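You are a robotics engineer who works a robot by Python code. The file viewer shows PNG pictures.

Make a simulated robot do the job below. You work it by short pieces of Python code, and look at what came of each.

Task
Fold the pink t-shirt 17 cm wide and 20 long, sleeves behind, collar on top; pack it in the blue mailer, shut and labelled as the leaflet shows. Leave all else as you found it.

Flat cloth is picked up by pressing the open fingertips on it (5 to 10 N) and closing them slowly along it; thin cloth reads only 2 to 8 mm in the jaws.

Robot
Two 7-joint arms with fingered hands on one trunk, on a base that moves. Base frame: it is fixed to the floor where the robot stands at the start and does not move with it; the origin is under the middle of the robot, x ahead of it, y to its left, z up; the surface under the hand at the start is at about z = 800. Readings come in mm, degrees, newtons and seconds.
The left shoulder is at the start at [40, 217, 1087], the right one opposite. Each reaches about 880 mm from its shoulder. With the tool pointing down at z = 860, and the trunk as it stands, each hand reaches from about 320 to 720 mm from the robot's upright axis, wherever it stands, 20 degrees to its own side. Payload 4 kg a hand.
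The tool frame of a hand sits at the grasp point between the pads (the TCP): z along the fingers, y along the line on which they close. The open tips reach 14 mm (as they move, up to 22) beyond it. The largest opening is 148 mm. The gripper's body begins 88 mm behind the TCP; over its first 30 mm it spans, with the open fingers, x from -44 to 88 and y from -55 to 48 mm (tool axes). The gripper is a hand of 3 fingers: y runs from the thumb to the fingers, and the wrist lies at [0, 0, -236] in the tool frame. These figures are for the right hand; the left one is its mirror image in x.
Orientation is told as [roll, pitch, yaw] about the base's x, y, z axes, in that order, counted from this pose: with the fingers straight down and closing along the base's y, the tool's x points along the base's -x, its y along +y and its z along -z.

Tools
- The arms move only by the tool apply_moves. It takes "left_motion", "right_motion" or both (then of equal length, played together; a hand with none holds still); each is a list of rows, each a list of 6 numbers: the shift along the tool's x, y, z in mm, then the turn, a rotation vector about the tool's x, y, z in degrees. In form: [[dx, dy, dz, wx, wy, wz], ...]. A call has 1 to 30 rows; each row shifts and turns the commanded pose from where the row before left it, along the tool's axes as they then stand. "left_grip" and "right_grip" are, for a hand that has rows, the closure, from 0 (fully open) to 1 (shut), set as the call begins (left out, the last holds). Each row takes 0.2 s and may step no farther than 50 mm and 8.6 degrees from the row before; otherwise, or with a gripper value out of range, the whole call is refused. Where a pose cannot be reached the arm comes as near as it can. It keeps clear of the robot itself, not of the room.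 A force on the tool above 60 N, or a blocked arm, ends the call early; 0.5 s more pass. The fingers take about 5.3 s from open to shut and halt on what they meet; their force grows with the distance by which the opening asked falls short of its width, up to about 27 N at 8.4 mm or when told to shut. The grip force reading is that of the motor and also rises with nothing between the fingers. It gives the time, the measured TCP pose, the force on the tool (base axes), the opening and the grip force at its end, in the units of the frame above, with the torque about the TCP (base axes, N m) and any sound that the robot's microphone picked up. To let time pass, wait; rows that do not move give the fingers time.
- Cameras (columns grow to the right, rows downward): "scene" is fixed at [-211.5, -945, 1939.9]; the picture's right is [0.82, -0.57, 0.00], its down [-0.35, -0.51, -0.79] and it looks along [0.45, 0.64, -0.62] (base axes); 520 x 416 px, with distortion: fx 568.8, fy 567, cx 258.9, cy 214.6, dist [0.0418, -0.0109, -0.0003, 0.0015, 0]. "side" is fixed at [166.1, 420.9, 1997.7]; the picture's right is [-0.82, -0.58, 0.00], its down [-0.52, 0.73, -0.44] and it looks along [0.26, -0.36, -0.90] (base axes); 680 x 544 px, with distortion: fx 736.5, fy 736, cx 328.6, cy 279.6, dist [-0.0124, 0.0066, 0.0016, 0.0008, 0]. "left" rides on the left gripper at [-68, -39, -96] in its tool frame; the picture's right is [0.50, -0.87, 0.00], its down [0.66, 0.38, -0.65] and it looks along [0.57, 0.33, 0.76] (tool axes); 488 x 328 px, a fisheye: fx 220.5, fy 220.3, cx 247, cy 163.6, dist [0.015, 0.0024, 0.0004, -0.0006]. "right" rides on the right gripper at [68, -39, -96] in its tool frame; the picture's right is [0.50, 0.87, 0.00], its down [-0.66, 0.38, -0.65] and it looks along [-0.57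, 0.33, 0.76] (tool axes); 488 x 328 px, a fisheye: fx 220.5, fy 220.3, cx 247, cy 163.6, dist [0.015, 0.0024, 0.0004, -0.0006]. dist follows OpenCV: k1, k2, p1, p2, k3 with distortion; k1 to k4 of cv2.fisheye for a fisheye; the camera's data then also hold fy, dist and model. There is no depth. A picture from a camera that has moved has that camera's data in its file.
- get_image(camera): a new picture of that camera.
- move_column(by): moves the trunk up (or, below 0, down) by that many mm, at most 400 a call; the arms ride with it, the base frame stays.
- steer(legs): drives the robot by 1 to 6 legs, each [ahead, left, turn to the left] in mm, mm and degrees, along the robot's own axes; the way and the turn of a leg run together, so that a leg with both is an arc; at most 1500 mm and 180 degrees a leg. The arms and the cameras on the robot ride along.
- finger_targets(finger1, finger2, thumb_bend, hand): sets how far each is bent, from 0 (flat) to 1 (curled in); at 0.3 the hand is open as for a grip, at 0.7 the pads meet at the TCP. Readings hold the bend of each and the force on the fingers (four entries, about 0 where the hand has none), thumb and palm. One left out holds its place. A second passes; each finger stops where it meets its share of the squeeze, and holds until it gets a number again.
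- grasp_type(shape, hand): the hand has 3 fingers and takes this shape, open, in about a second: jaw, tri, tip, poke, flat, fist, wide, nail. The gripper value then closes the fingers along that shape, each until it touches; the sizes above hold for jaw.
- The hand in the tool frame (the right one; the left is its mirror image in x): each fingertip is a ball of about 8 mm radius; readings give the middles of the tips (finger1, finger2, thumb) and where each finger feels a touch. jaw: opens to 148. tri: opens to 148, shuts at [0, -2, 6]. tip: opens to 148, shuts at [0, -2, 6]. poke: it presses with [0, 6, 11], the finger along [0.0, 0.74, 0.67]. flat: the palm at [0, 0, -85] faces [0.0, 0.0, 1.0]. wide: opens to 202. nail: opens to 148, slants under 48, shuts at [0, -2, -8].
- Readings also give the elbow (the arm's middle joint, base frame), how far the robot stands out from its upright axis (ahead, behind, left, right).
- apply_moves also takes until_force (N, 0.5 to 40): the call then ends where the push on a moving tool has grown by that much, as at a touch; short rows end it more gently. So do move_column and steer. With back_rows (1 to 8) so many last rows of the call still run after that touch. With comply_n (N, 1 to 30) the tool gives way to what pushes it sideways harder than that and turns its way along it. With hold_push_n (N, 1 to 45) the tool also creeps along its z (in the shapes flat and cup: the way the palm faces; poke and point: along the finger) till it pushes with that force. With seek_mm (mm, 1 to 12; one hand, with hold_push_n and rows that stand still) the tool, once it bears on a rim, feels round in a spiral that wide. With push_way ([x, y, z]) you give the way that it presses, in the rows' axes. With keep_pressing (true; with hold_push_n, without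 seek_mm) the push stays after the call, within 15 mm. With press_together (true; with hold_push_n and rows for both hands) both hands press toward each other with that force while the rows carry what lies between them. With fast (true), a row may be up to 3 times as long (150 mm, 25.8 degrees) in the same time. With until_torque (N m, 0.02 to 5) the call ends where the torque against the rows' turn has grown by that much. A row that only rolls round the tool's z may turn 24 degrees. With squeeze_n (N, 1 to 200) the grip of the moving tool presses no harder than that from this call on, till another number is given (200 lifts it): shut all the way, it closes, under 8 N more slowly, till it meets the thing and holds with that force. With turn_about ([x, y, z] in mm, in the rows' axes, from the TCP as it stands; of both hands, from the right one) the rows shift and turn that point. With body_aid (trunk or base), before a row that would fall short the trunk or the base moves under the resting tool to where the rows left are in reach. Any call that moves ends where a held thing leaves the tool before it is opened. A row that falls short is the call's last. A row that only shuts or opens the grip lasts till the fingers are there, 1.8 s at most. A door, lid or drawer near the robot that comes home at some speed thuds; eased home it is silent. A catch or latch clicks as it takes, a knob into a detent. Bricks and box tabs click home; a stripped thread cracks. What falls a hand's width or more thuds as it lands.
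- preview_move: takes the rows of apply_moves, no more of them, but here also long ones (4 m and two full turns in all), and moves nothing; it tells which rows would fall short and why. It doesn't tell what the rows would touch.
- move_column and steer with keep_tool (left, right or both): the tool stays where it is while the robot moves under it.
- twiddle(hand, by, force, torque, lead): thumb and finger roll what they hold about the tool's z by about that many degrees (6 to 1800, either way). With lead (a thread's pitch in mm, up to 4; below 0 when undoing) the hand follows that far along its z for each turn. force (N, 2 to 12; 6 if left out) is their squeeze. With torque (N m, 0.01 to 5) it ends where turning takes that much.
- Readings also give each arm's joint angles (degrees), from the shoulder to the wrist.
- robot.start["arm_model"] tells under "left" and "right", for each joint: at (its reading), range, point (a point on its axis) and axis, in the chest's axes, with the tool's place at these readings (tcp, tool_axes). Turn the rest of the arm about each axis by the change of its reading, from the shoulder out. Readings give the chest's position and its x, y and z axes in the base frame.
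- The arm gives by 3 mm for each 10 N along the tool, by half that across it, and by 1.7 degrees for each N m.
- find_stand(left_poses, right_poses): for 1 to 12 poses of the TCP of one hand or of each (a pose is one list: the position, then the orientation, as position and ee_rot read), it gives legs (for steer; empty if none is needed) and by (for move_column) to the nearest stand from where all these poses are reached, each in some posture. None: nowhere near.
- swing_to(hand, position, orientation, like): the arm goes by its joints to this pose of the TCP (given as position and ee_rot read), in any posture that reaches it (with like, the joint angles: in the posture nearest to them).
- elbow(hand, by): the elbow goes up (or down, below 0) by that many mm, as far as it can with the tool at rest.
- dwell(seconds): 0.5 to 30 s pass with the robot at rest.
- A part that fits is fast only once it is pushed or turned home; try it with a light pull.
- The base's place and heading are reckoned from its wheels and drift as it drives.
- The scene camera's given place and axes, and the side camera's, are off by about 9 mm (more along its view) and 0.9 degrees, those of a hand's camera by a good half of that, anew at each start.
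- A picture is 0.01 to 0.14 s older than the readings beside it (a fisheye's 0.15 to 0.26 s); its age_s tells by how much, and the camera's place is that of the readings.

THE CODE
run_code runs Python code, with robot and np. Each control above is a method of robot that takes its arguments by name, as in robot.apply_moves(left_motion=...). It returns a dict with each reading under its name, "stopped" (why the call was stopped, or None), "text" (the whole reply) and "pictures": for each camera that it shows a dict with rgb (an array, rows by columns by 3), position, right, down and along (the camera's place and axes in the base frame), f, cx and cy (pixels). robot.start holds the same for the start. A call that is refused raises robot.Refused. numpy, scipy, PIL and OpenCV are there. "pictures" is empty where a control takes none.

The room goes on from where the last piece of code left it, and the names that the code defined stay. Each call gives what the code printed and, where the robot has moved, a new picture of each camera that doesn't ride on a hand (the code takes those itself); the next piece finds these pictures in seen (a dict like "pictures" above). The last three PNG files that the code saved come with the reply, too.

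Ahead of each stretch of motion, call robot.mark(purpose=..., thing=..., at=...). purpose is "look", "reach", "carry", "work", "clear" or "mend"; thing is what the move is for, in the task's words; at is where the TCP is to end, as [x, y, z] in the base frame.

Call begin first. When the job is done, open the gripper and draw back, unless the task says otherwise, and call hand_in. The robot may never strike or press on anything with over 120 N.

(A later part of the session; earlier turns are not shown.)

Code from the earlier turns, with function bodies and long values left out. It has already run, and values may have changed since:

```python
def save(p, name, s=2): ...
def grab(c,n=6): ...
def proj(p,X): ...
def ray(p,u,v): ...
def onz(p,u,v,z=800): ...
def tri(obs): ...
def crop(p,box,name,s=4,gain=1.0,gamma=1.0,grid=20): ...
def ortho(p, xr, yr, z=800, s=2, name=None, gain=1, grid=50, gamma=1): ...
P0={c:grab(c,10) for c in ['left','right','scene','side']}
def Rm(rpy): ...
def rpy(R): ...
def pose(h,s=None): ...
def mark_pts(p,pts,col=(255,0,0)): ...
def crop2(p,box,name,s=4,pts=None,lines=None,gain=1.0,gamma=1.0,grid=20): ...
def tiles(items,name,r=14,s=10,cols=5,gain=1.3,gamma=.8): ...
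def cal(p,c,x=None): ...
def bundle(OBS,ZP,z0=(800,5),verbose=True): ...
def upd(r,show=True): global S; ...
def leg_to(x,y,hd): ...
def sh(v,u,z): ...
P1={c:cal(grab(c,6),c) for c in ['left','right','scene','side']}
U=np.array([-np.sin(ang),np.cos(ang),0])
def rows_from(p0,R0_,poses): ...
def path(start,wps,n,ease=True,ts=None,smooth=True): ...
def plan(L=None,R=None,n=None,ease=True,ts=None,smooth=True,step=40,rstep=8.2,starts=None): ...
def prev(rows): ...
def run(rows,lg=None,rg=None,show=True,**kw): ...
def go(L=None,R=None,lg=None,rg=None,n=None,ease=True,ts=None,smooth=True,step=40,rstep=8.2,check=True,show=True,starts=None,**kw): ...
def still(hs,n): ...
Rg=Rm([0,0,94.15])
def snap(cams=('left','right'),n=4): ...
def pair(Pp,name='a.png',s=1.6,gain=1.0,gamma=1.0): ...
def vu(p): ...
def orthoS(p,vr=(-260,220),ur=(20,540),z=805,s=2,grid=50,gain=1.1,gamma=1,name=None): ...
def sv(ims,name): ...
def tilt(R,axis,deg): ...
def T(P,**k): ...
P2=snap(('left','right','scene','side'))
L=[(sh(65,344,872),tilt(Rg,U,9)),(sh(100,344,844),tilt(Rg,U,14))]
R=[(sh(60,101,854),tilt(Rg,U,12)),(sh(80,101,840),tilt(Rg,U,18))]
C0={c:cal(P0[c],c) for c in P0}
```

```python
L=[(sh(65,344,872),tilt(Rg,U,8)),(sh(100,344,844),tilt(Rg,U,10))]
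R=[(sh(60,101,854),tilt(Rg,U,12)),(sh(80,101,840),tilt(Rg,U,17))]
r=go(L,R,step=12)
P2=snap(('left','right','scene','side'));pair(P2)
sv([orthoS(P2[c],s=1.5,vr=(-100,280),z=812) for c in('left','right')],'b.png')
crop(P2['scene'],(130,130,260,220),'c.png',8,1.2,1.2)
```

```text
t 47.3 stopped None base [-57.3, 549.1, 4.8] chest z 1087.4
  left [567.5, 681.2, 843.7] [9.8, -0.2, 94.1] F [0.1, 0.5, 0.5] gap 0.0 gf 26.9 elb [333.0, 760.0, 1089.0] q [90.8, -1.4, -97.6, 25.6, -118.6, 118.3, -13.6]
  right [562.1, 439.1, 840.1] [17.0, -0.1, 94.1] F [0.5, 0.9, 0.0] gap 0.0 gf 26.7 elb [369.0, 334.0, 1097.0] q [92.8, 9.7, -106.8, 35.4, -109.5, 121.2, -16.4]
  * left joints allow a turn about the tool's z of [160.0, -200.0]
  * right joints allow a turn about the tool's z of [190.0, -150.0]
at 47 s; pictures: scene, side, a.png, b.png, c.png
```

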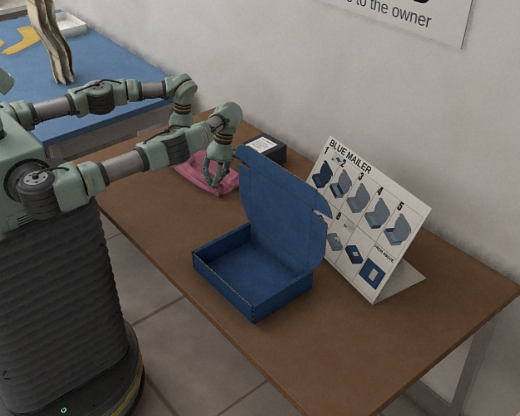

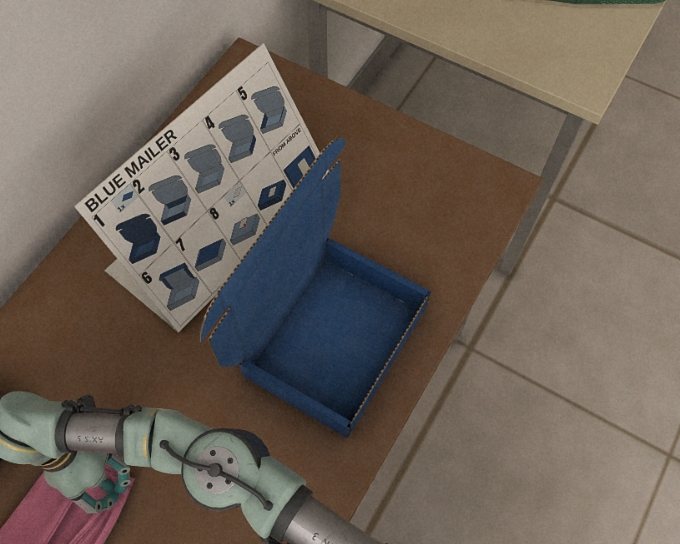

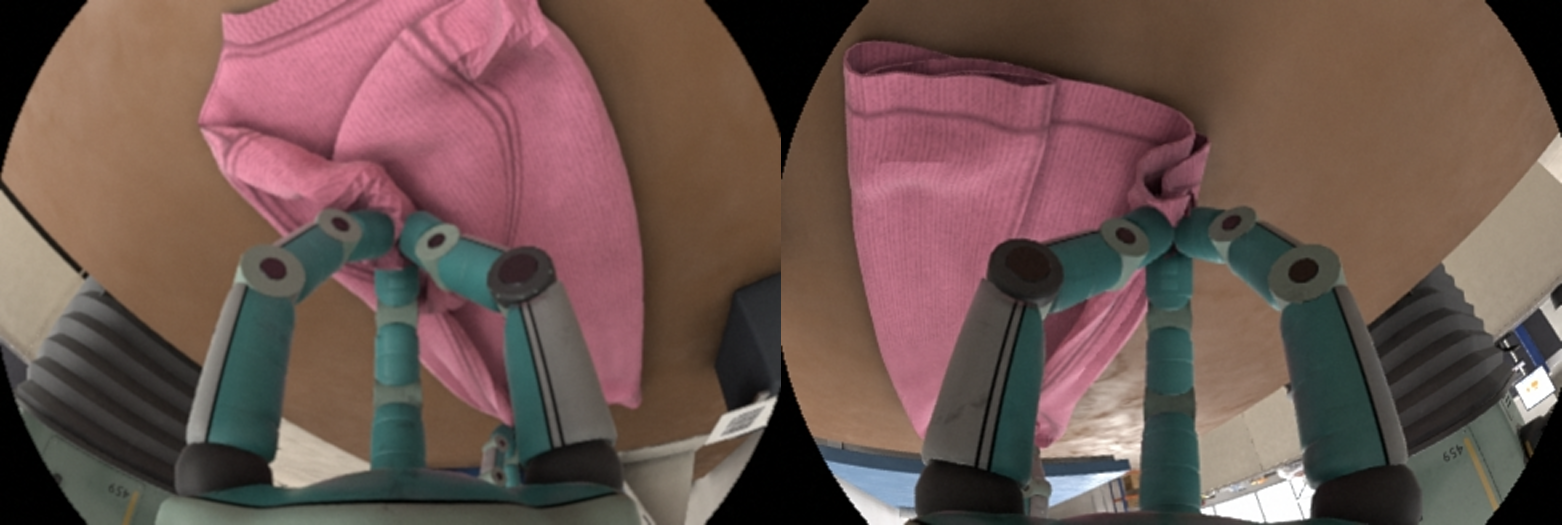

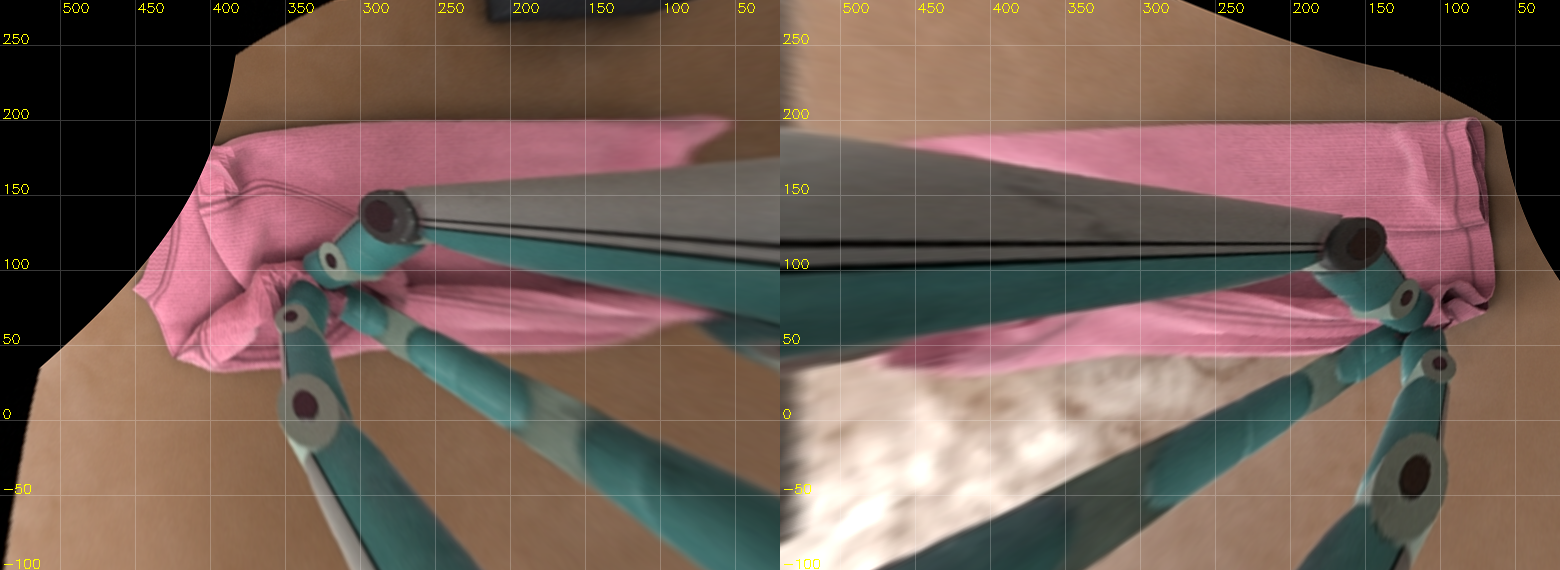

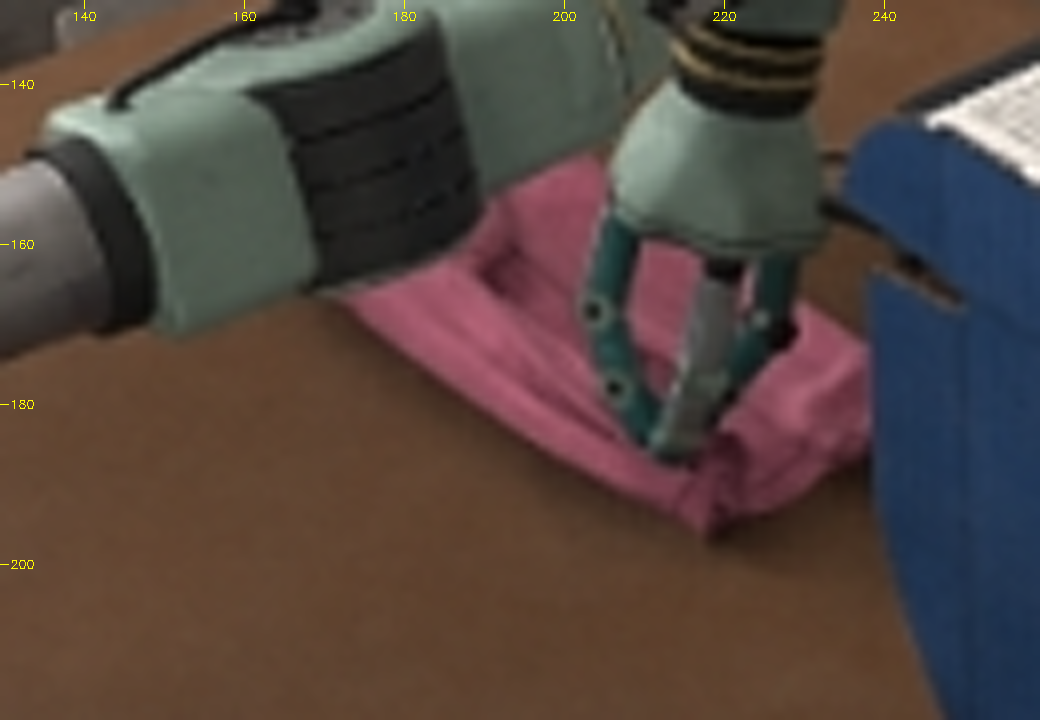

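```python
P2=snap(('left','right','scene','side'),8)
crop(P2['right'],(130,30,320,290),'a.png',5.5,1.2,1.2)
crop(P2['left'],(110,0,350,280),'b.png',5,1.2,1.2)
crop(P2['side'],(0,440,160,544),'c.png',8,1.4,1.2)
```

```text
at 47 s; pictures: a.png, b.png, c.png
```

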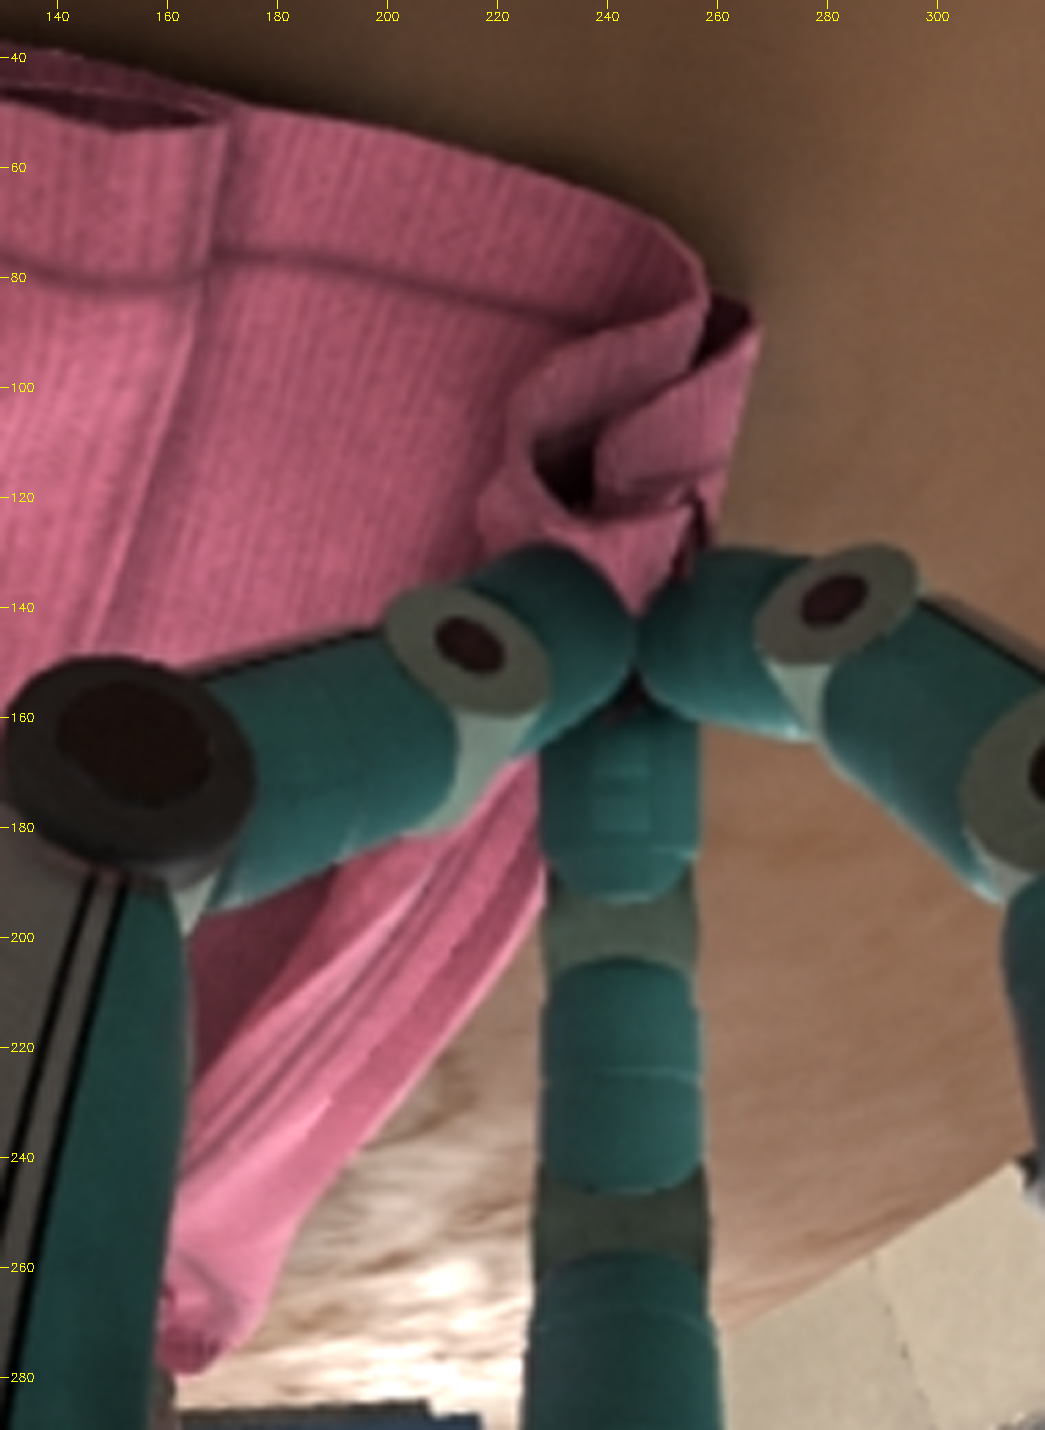

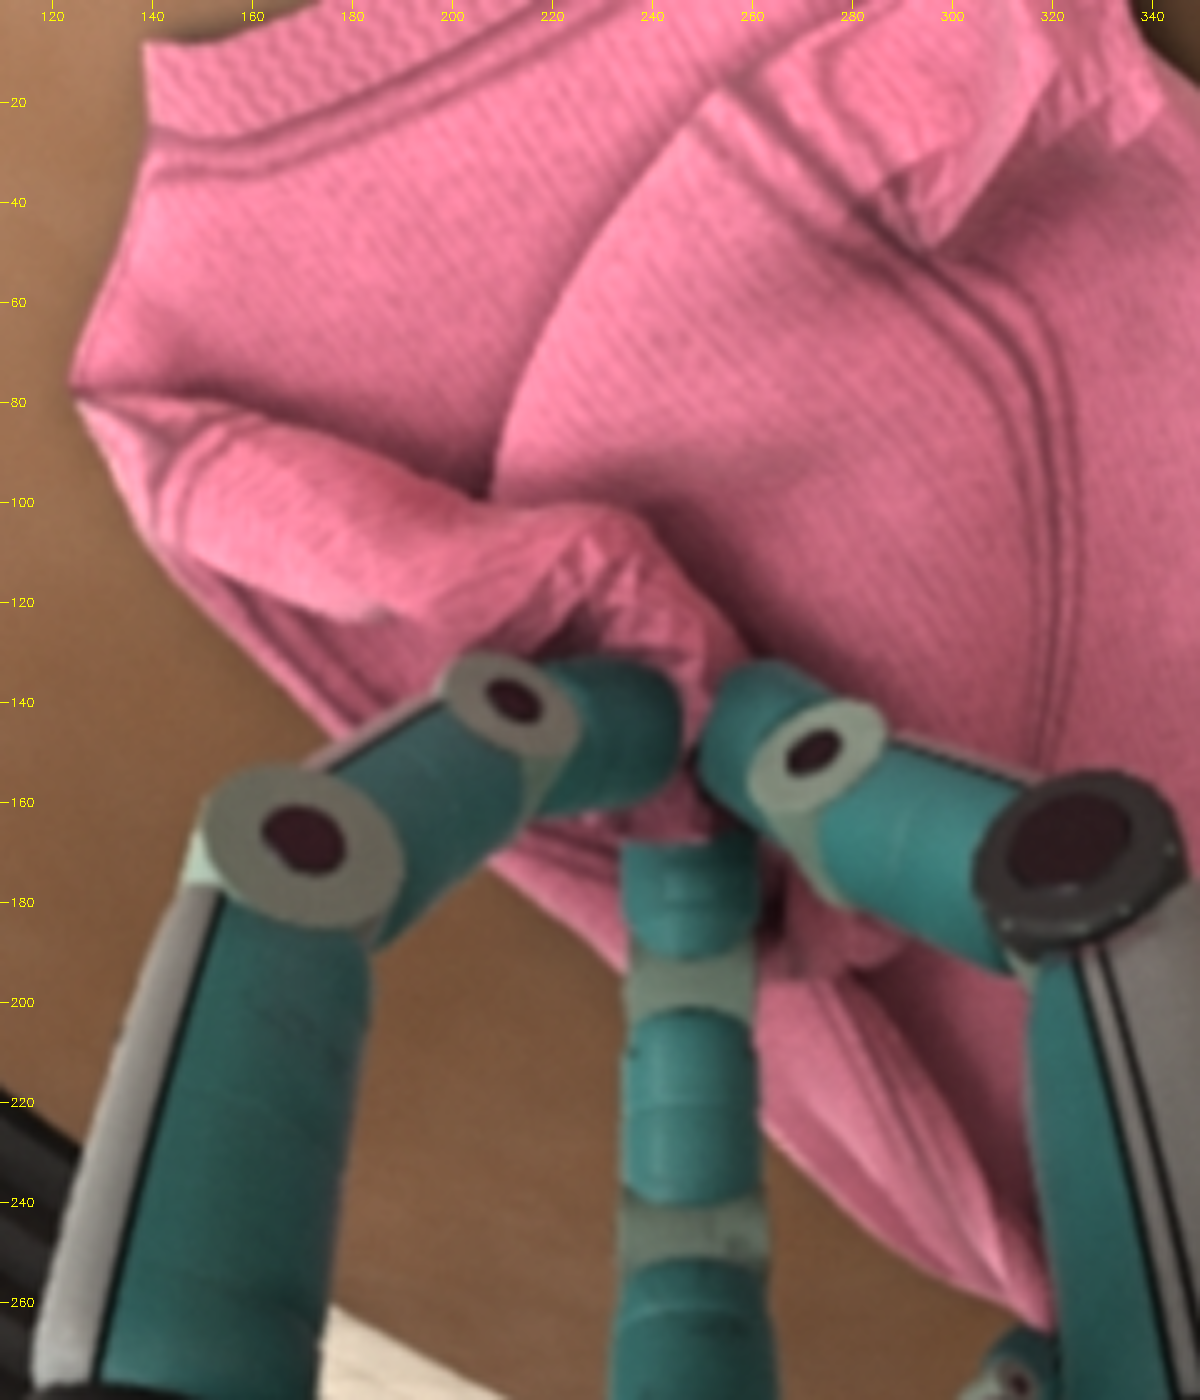

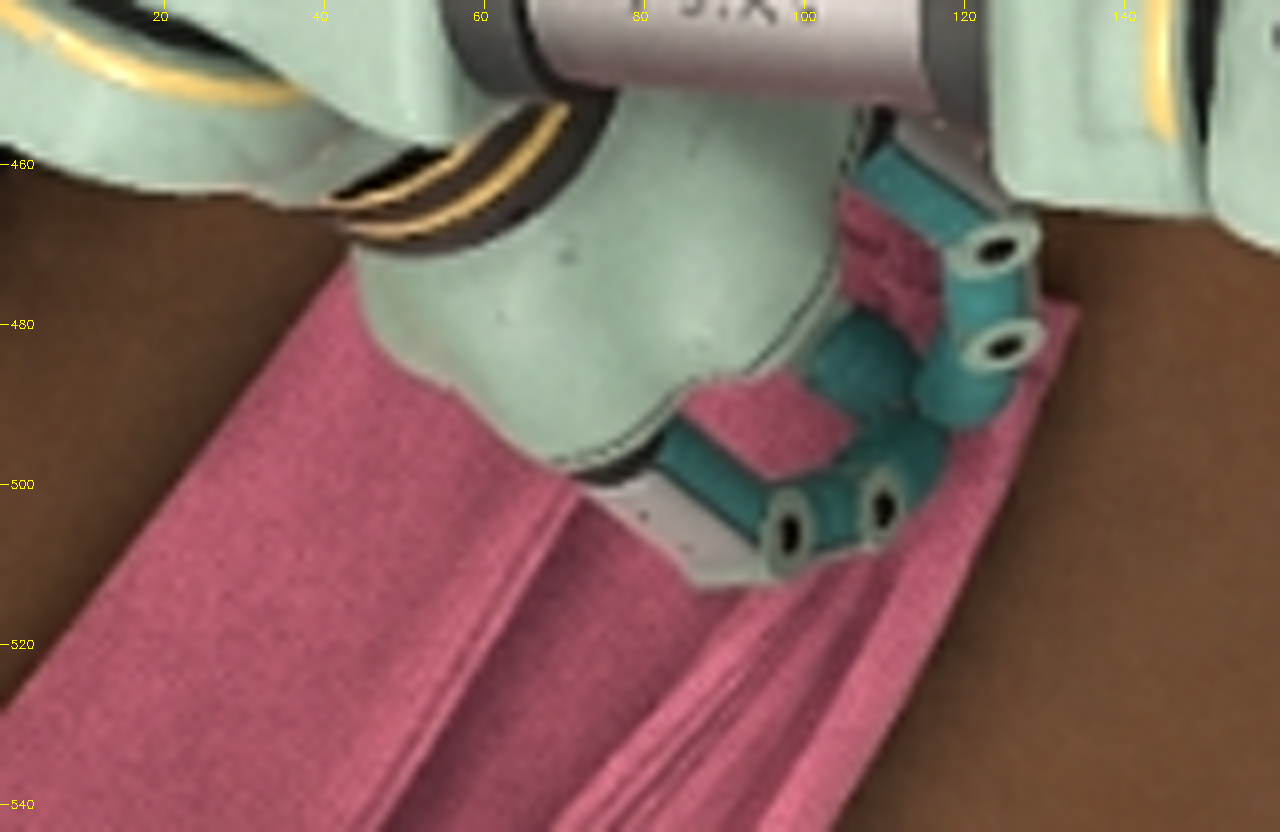

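```python
L=[(sh(110,344,842),tilt(Rg,U,7)),(sh(112,344,834),tilt(Rg,U,6))]
R=[(sh(102,101,838),tilt(Rg,U,12)),(sh(108,101,829),tilt(Rg,U,10))]
robot.mark(purpose='work',thing='pink t-shirt',at=R[-1][0].tolist())
r=go(L,R,step=8)
P2=snap(('left','right','scene','side'));pair(P2)
sv([orthoS(P2[c],s=1.5,vr=(-100,280),z=812) for c in('left','right')],'b.png')
crop(P2['scene'],(130,130,260,220),'c.png',8,1.2,1.2)
```

```text
t 49.6 stopped None base [-57.3, 549.1, 4.8] chest z 1087.4
  left [573.4, 683.9, 833.3] [6.5, 0.1, 94.0] F [1.8, 0.6, 0.5] gap 0.0 gf 27.7 elb [333.0, 785.0, 1085.0] q [89.9, 2.5, -95.4, 34.3, -119.1, 112.5, -5.9]
  right [588.8, 439.8, 829.6] [9.9, -0.2, 94.1] F [0.0, 0.5, 0.6] gap 0.0 gf 27.1 elb [369.0, 329.0, 1092.0] q [91.8, 10.6, -103.9, 36.9, -110.4, 112.2, -10.8]
  * left joints allow a turn about the tool's z of [160.0, -190.0]
  * right joints allow a turn about the tool's z of [190.0, -160.0]
at 50 s; pictures: scene, side, a.png, b.png, c.png
```

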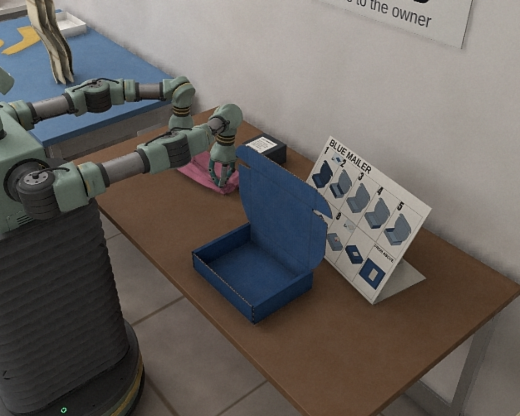

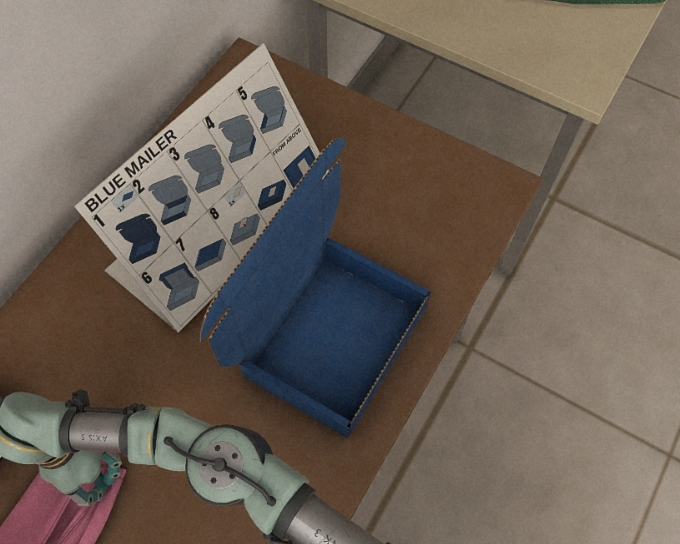

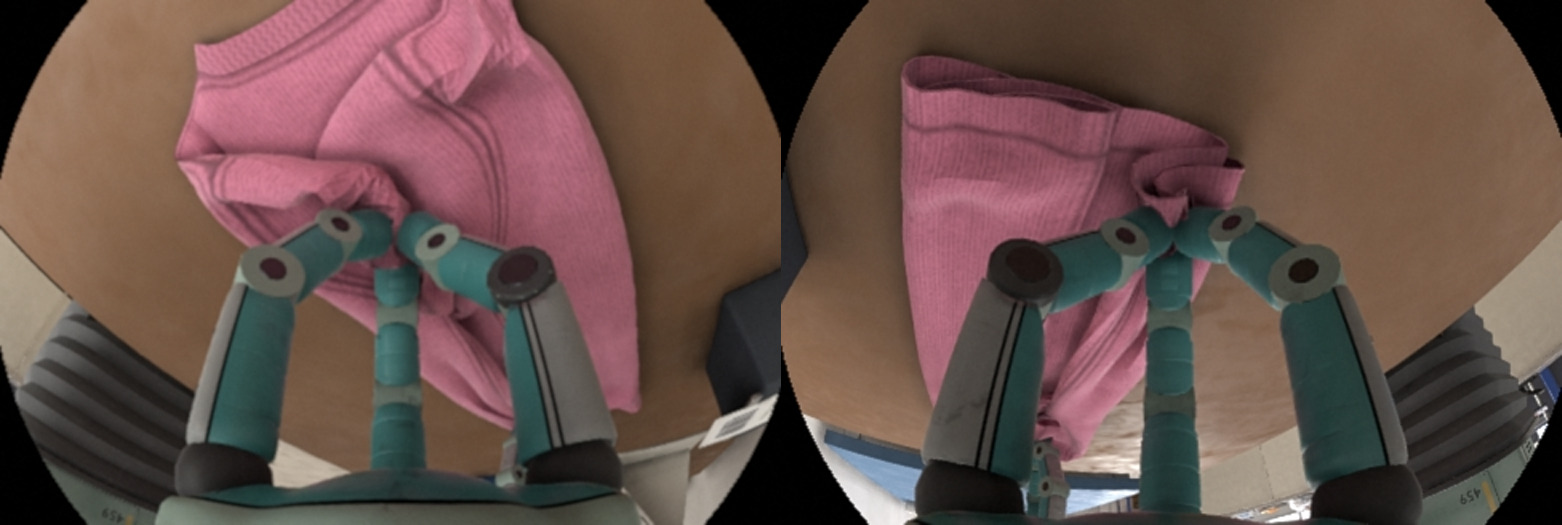

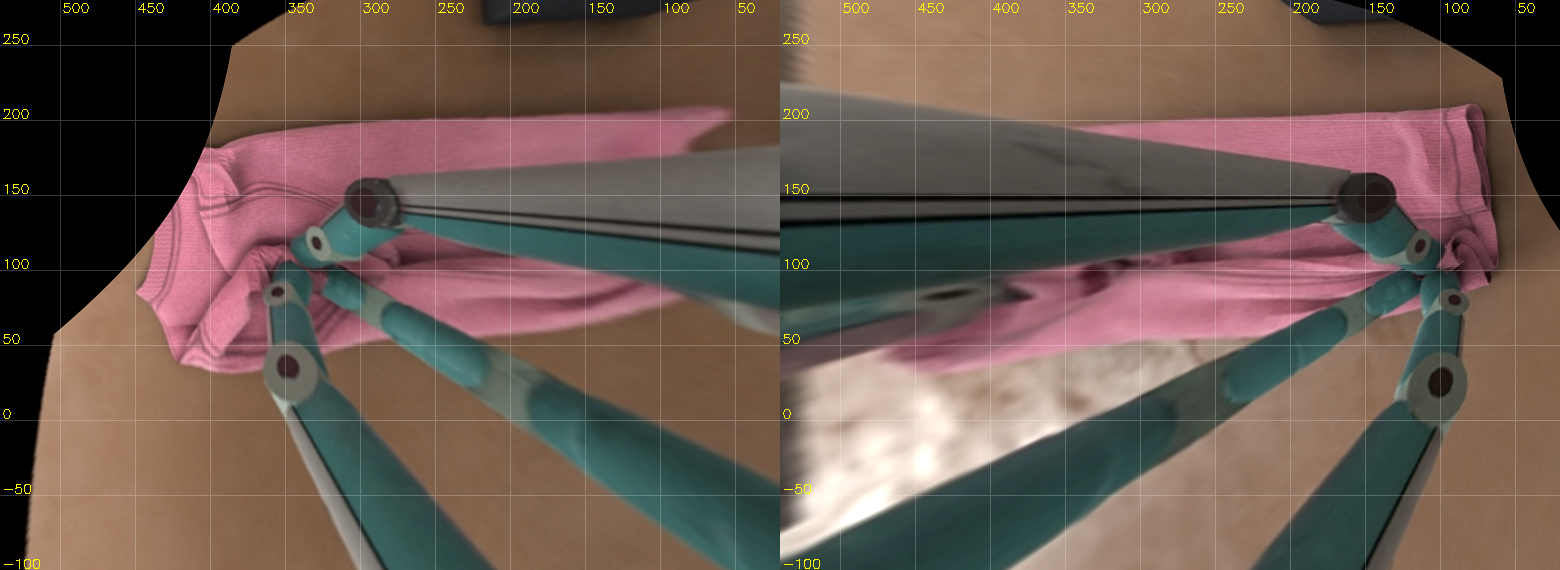

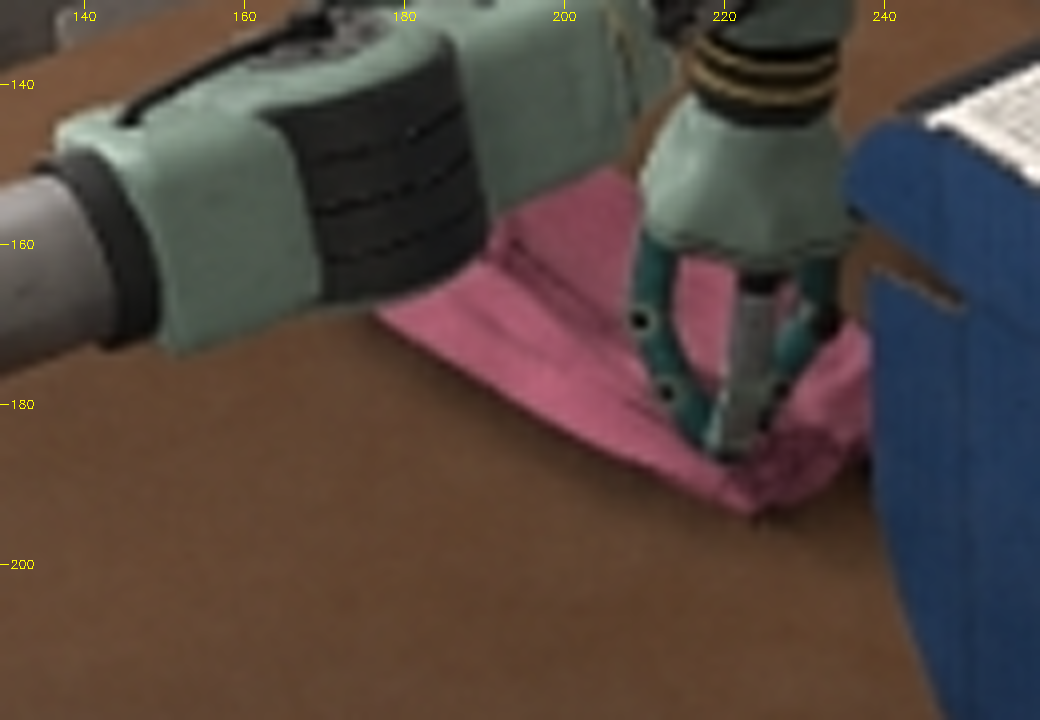

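```python
L=[(sh(98,344,834),tilt(Rg,U,10))]
R=[(sh(68,101,831),tilt(Rg,U,19))]
robot.mark(purpose='work',thing='pink t-shirt',at=R[-1][0].tolist())
r=go(L,R,step=8)
P2=snap(('left','right','scene','side'));pair(P2)
sv([orthoS(P2[c],s=1.5,vr=(-100,280),z=812) for c in('left','right')],'b.png')
crop(P2['scene'],(130,130,260,220),'c.png',8,1.2,1.2)
```

```text
t 51.6 stopped None base [-57.3, 549.1, 4.8] chest z 1087.4
  left [562.2, 682.1, 834.0] [9.5, 0.3, 94.6] F [0.5, 0.8, 1.0] gap 0.0 gf 27.1 elb [333.0, 782.0, 1085.0] q [90.0, 2.0, -96.4, 33.2, -118.2, 115.7, -7.7]
  right [550.4, 437.7, 830.3] [19.0, 0.2, 94.2] F [0.6, 1.2, 0.2] gap 0.0 gf 27.2 elb [369.0, 328.0, 1093.0] q [92.1, 10.7, -107.4, 38.2, -108.8, 121.4, -15.1]
  * left joints allow a turn about the tool's z of [160.0, -190.0]
  * right joints allow a turn about the tool's z of [190.0, -150.0]
at 52 s; pictures: scene, side, a.png, b.png, c.png
```

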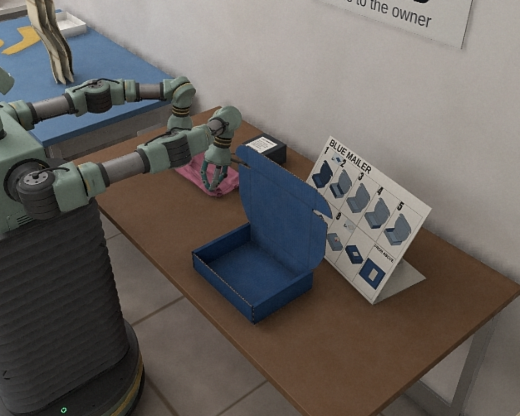

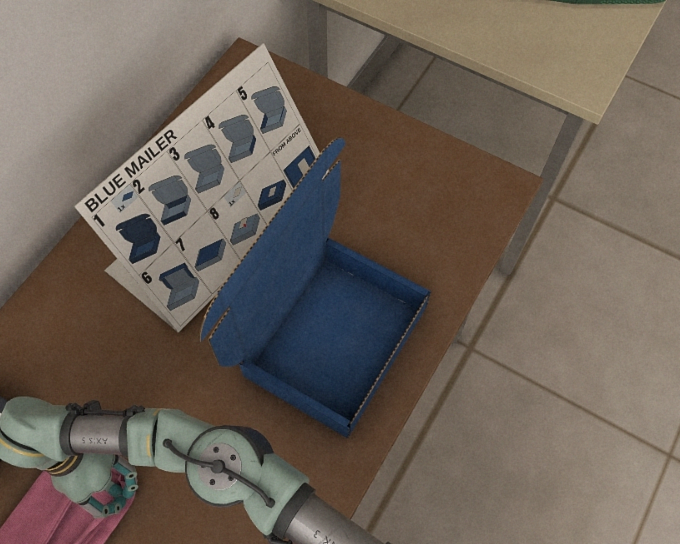

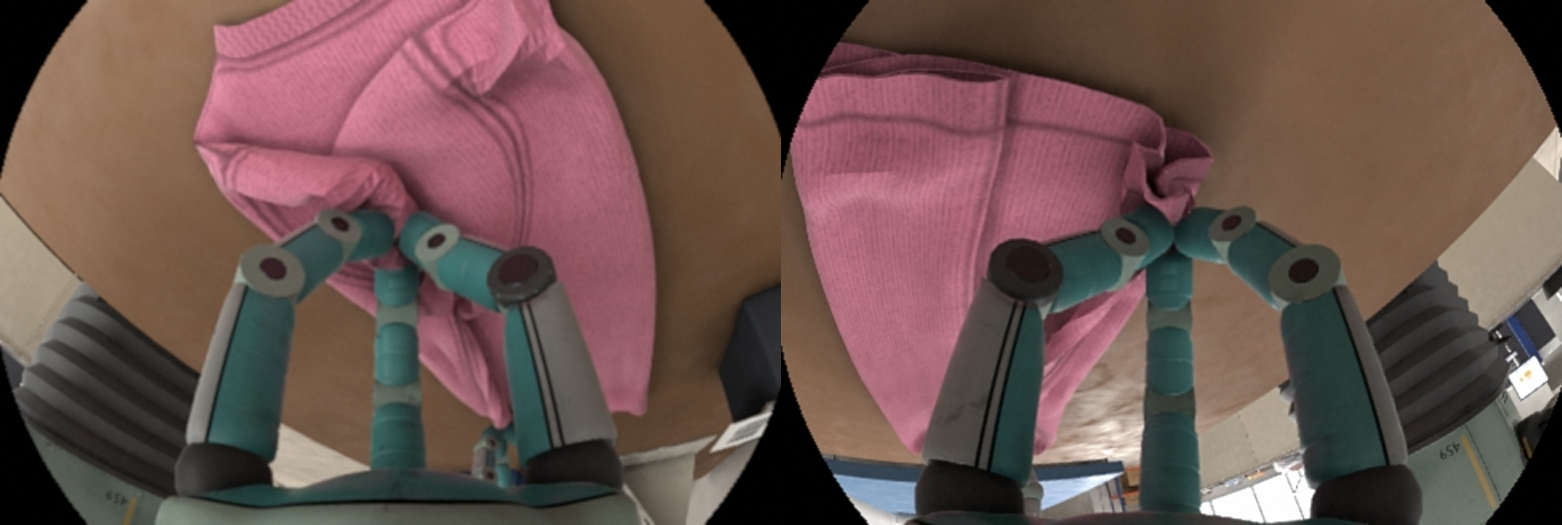

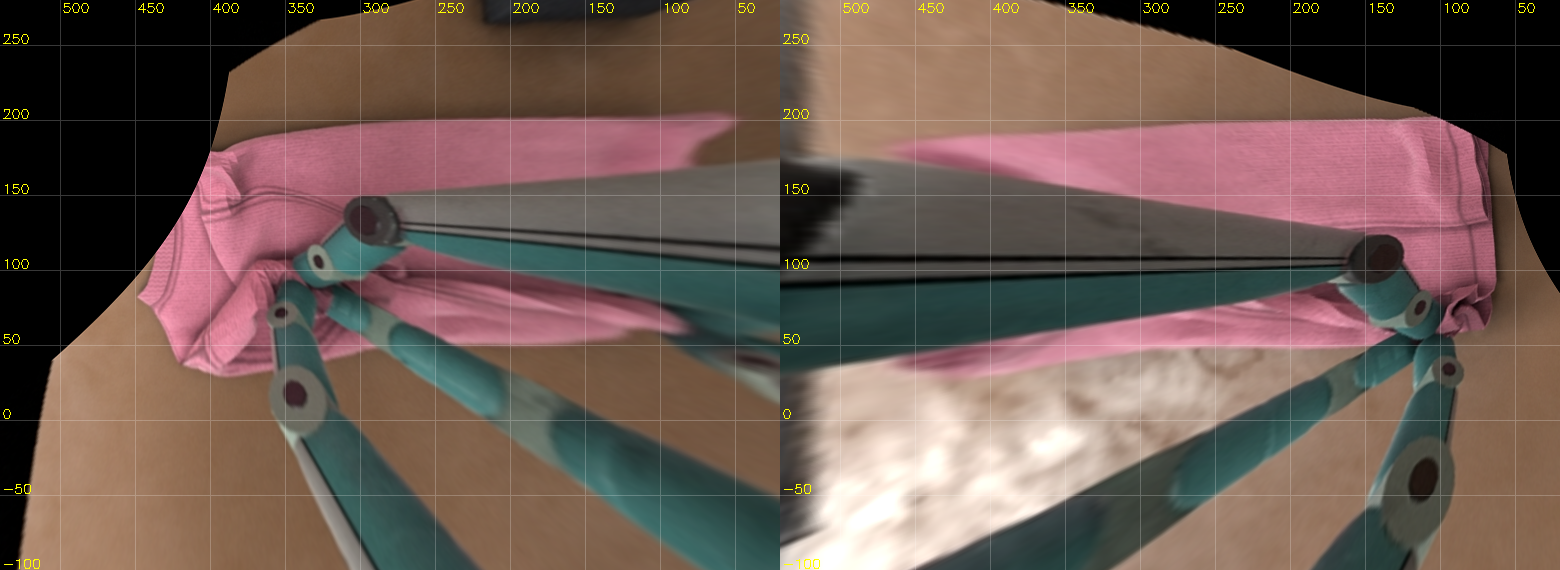

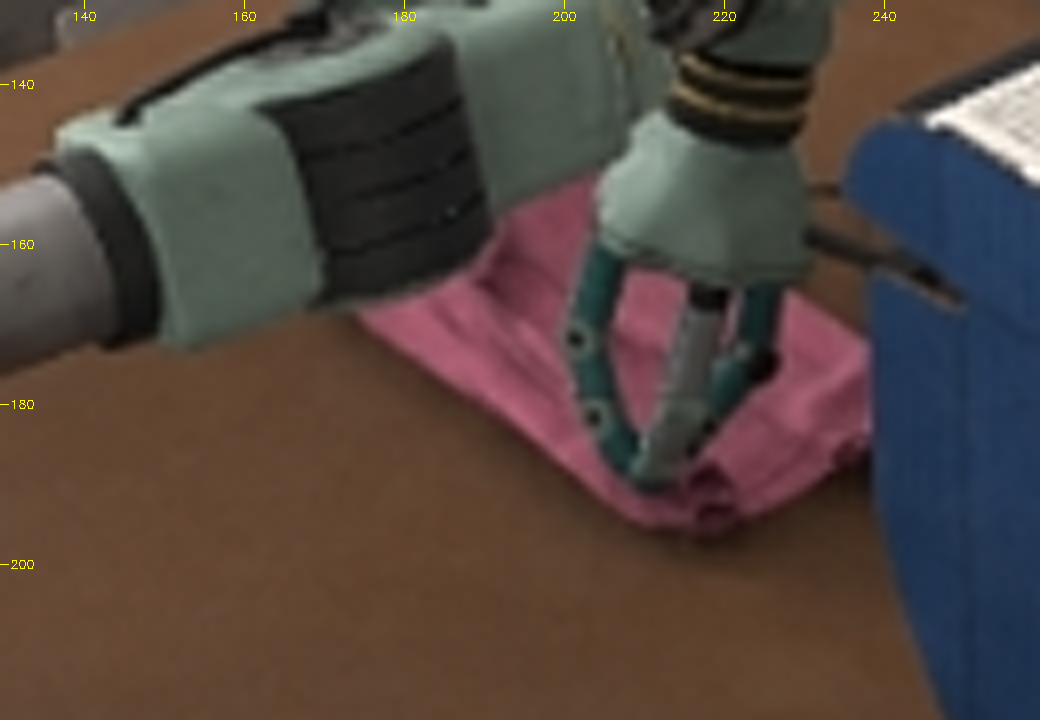

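```python
robot.mark(purpose='clear',thing='pink t-shirt',at=sh(100,101,930).tolist())
r=go([(sh(116,344,840),tilt(Rg,U,4))],[(sh(90,101,837),tilt(Rg,U,11))],lg=.74,rg=.74,n=7,ease=False,show=False)
r=go([(sh(120,350,880),Rg),(sh(95,420,935),Rg)],[(sh(96,101,880),tilt(Rg,U,4)),(sh(70,120,935),Rg)],step=30)
P2=snap(('left','right','scene','side'));pair(P2)
sv([orthoS(P2[c],s=1.5,vr=(-100,280),z=812) for c in('left','right')],'b.png')
crop(P2['scene'],(130,130,260,220),'c.png',8,1.2,1.2)
```

```text
t 56.8 stopped None base [-57.3, 549.1, 4.8] chest z 1086.4
  left [554.2, 757.1, 934.8] [0.0, -0.1, 94.1] F [-0.5, -0.2, 1.1] gap 39.2 gf 0.0 elb [306.0, 893.0, 1146.9] q [100.1, 19.8, -93.4, 60.2, -120.9, 116.2, 0.9]
  right [549.9, 456.2, 935.5] [-0.2, -0.3, 94.1] F [0.2, 0.5, -0.5] gap 40.0 gf 0.0 elb [350.0, 252.0, 1164.0] q [103.4, 22.8, -98.4, 71.4, -113.1, 110.1, 12.9]
  * left joints allow a turn about the tool's z of [170.0, -190.0]
  * right joints allow a turn about the tool's z of [180.0, -180.0]
at 57 s; pictures: scene, side, a.png, b.png, c.png
```

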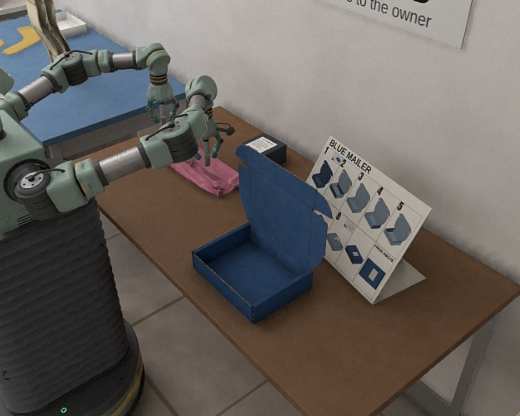

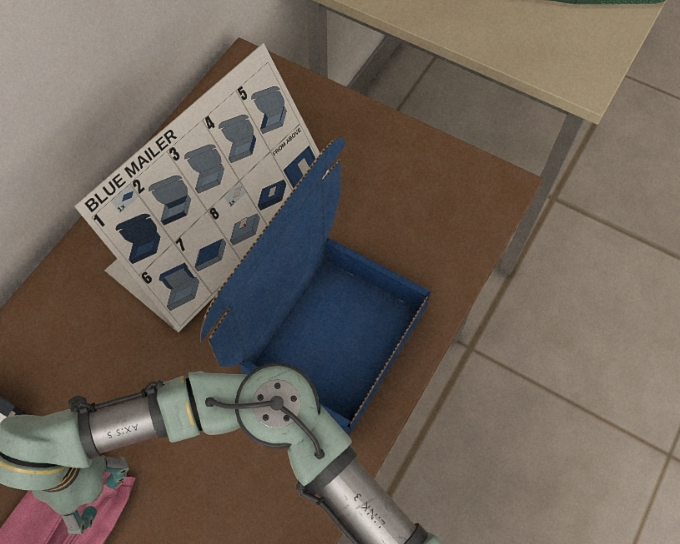

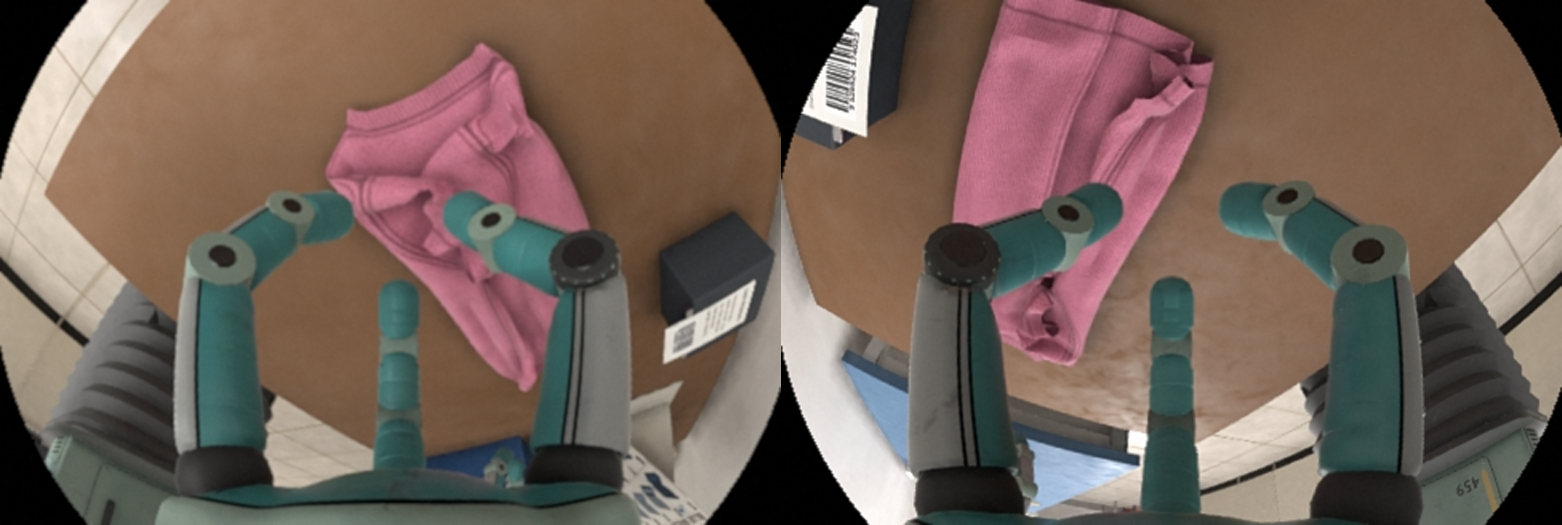

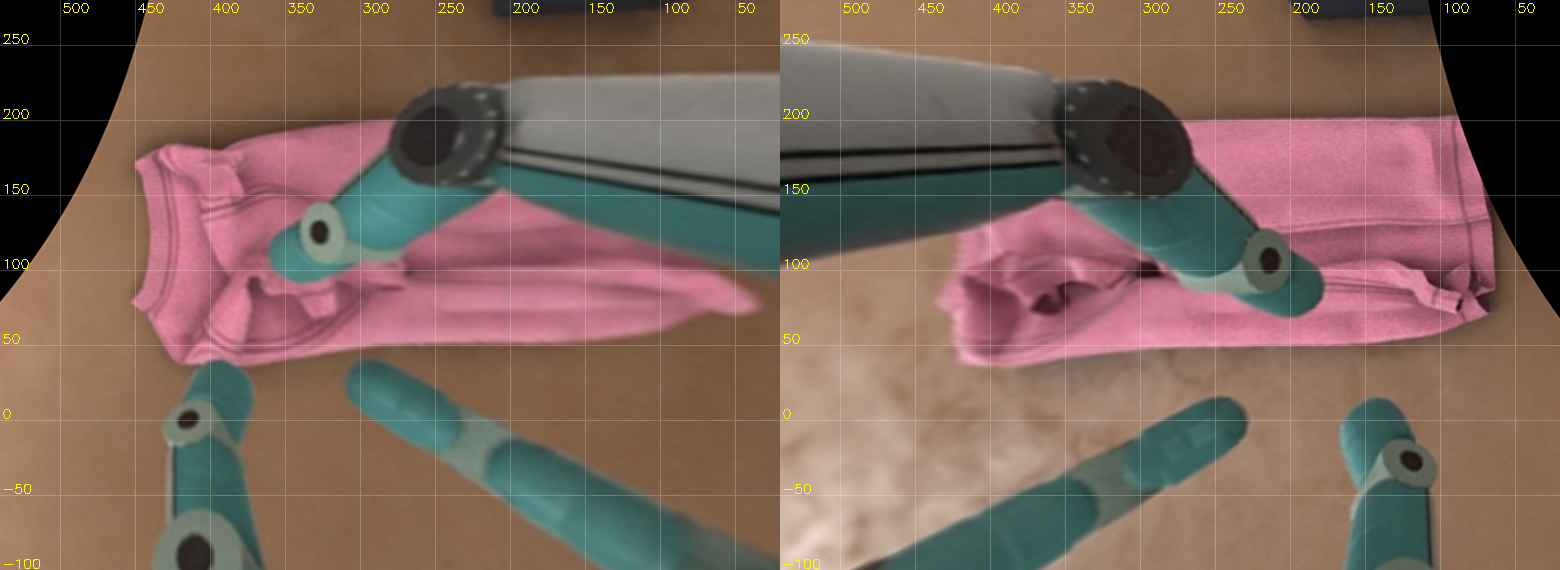

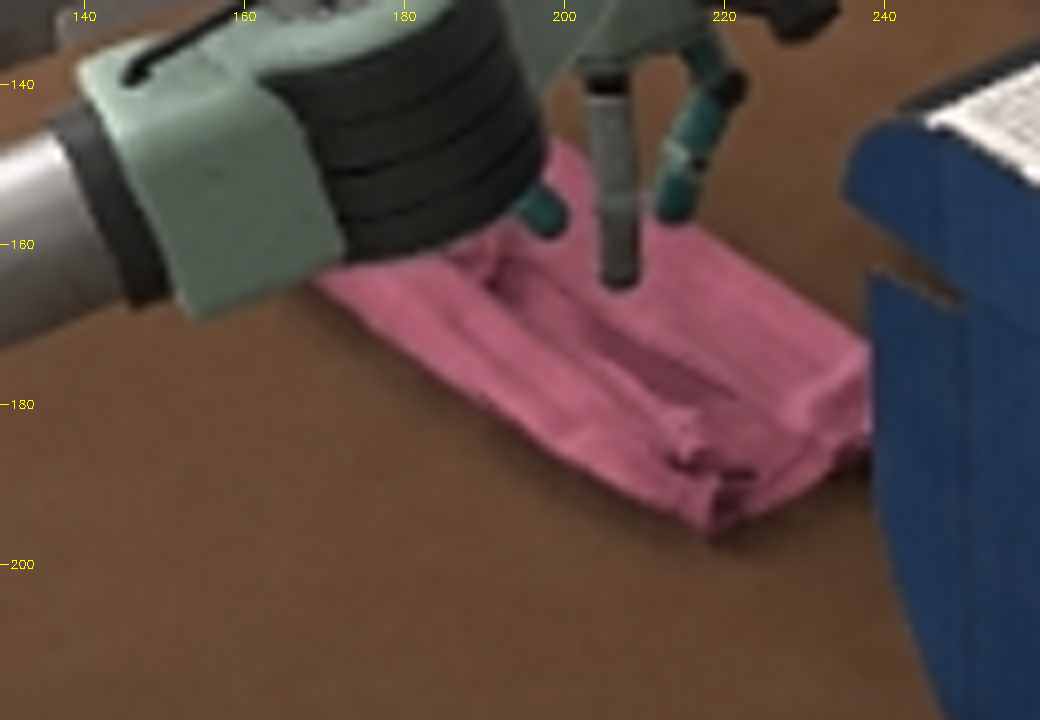

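```python
P4=snap(('left','right','scene','side'),8)
crop(P4['left'],(190,10,400,260),'a.png',6,1.15,1.3)
crop(P4['right'],(90,0,290,240),'b.png',6,1.15,1.3)
print(T(P4,left=(217,68),right=(158,224)))
```

```text
(array([ 78.4, 451.2, 801.8]), [2.2, 2.2])
at 57 s; pictures: a.png, b.png
```

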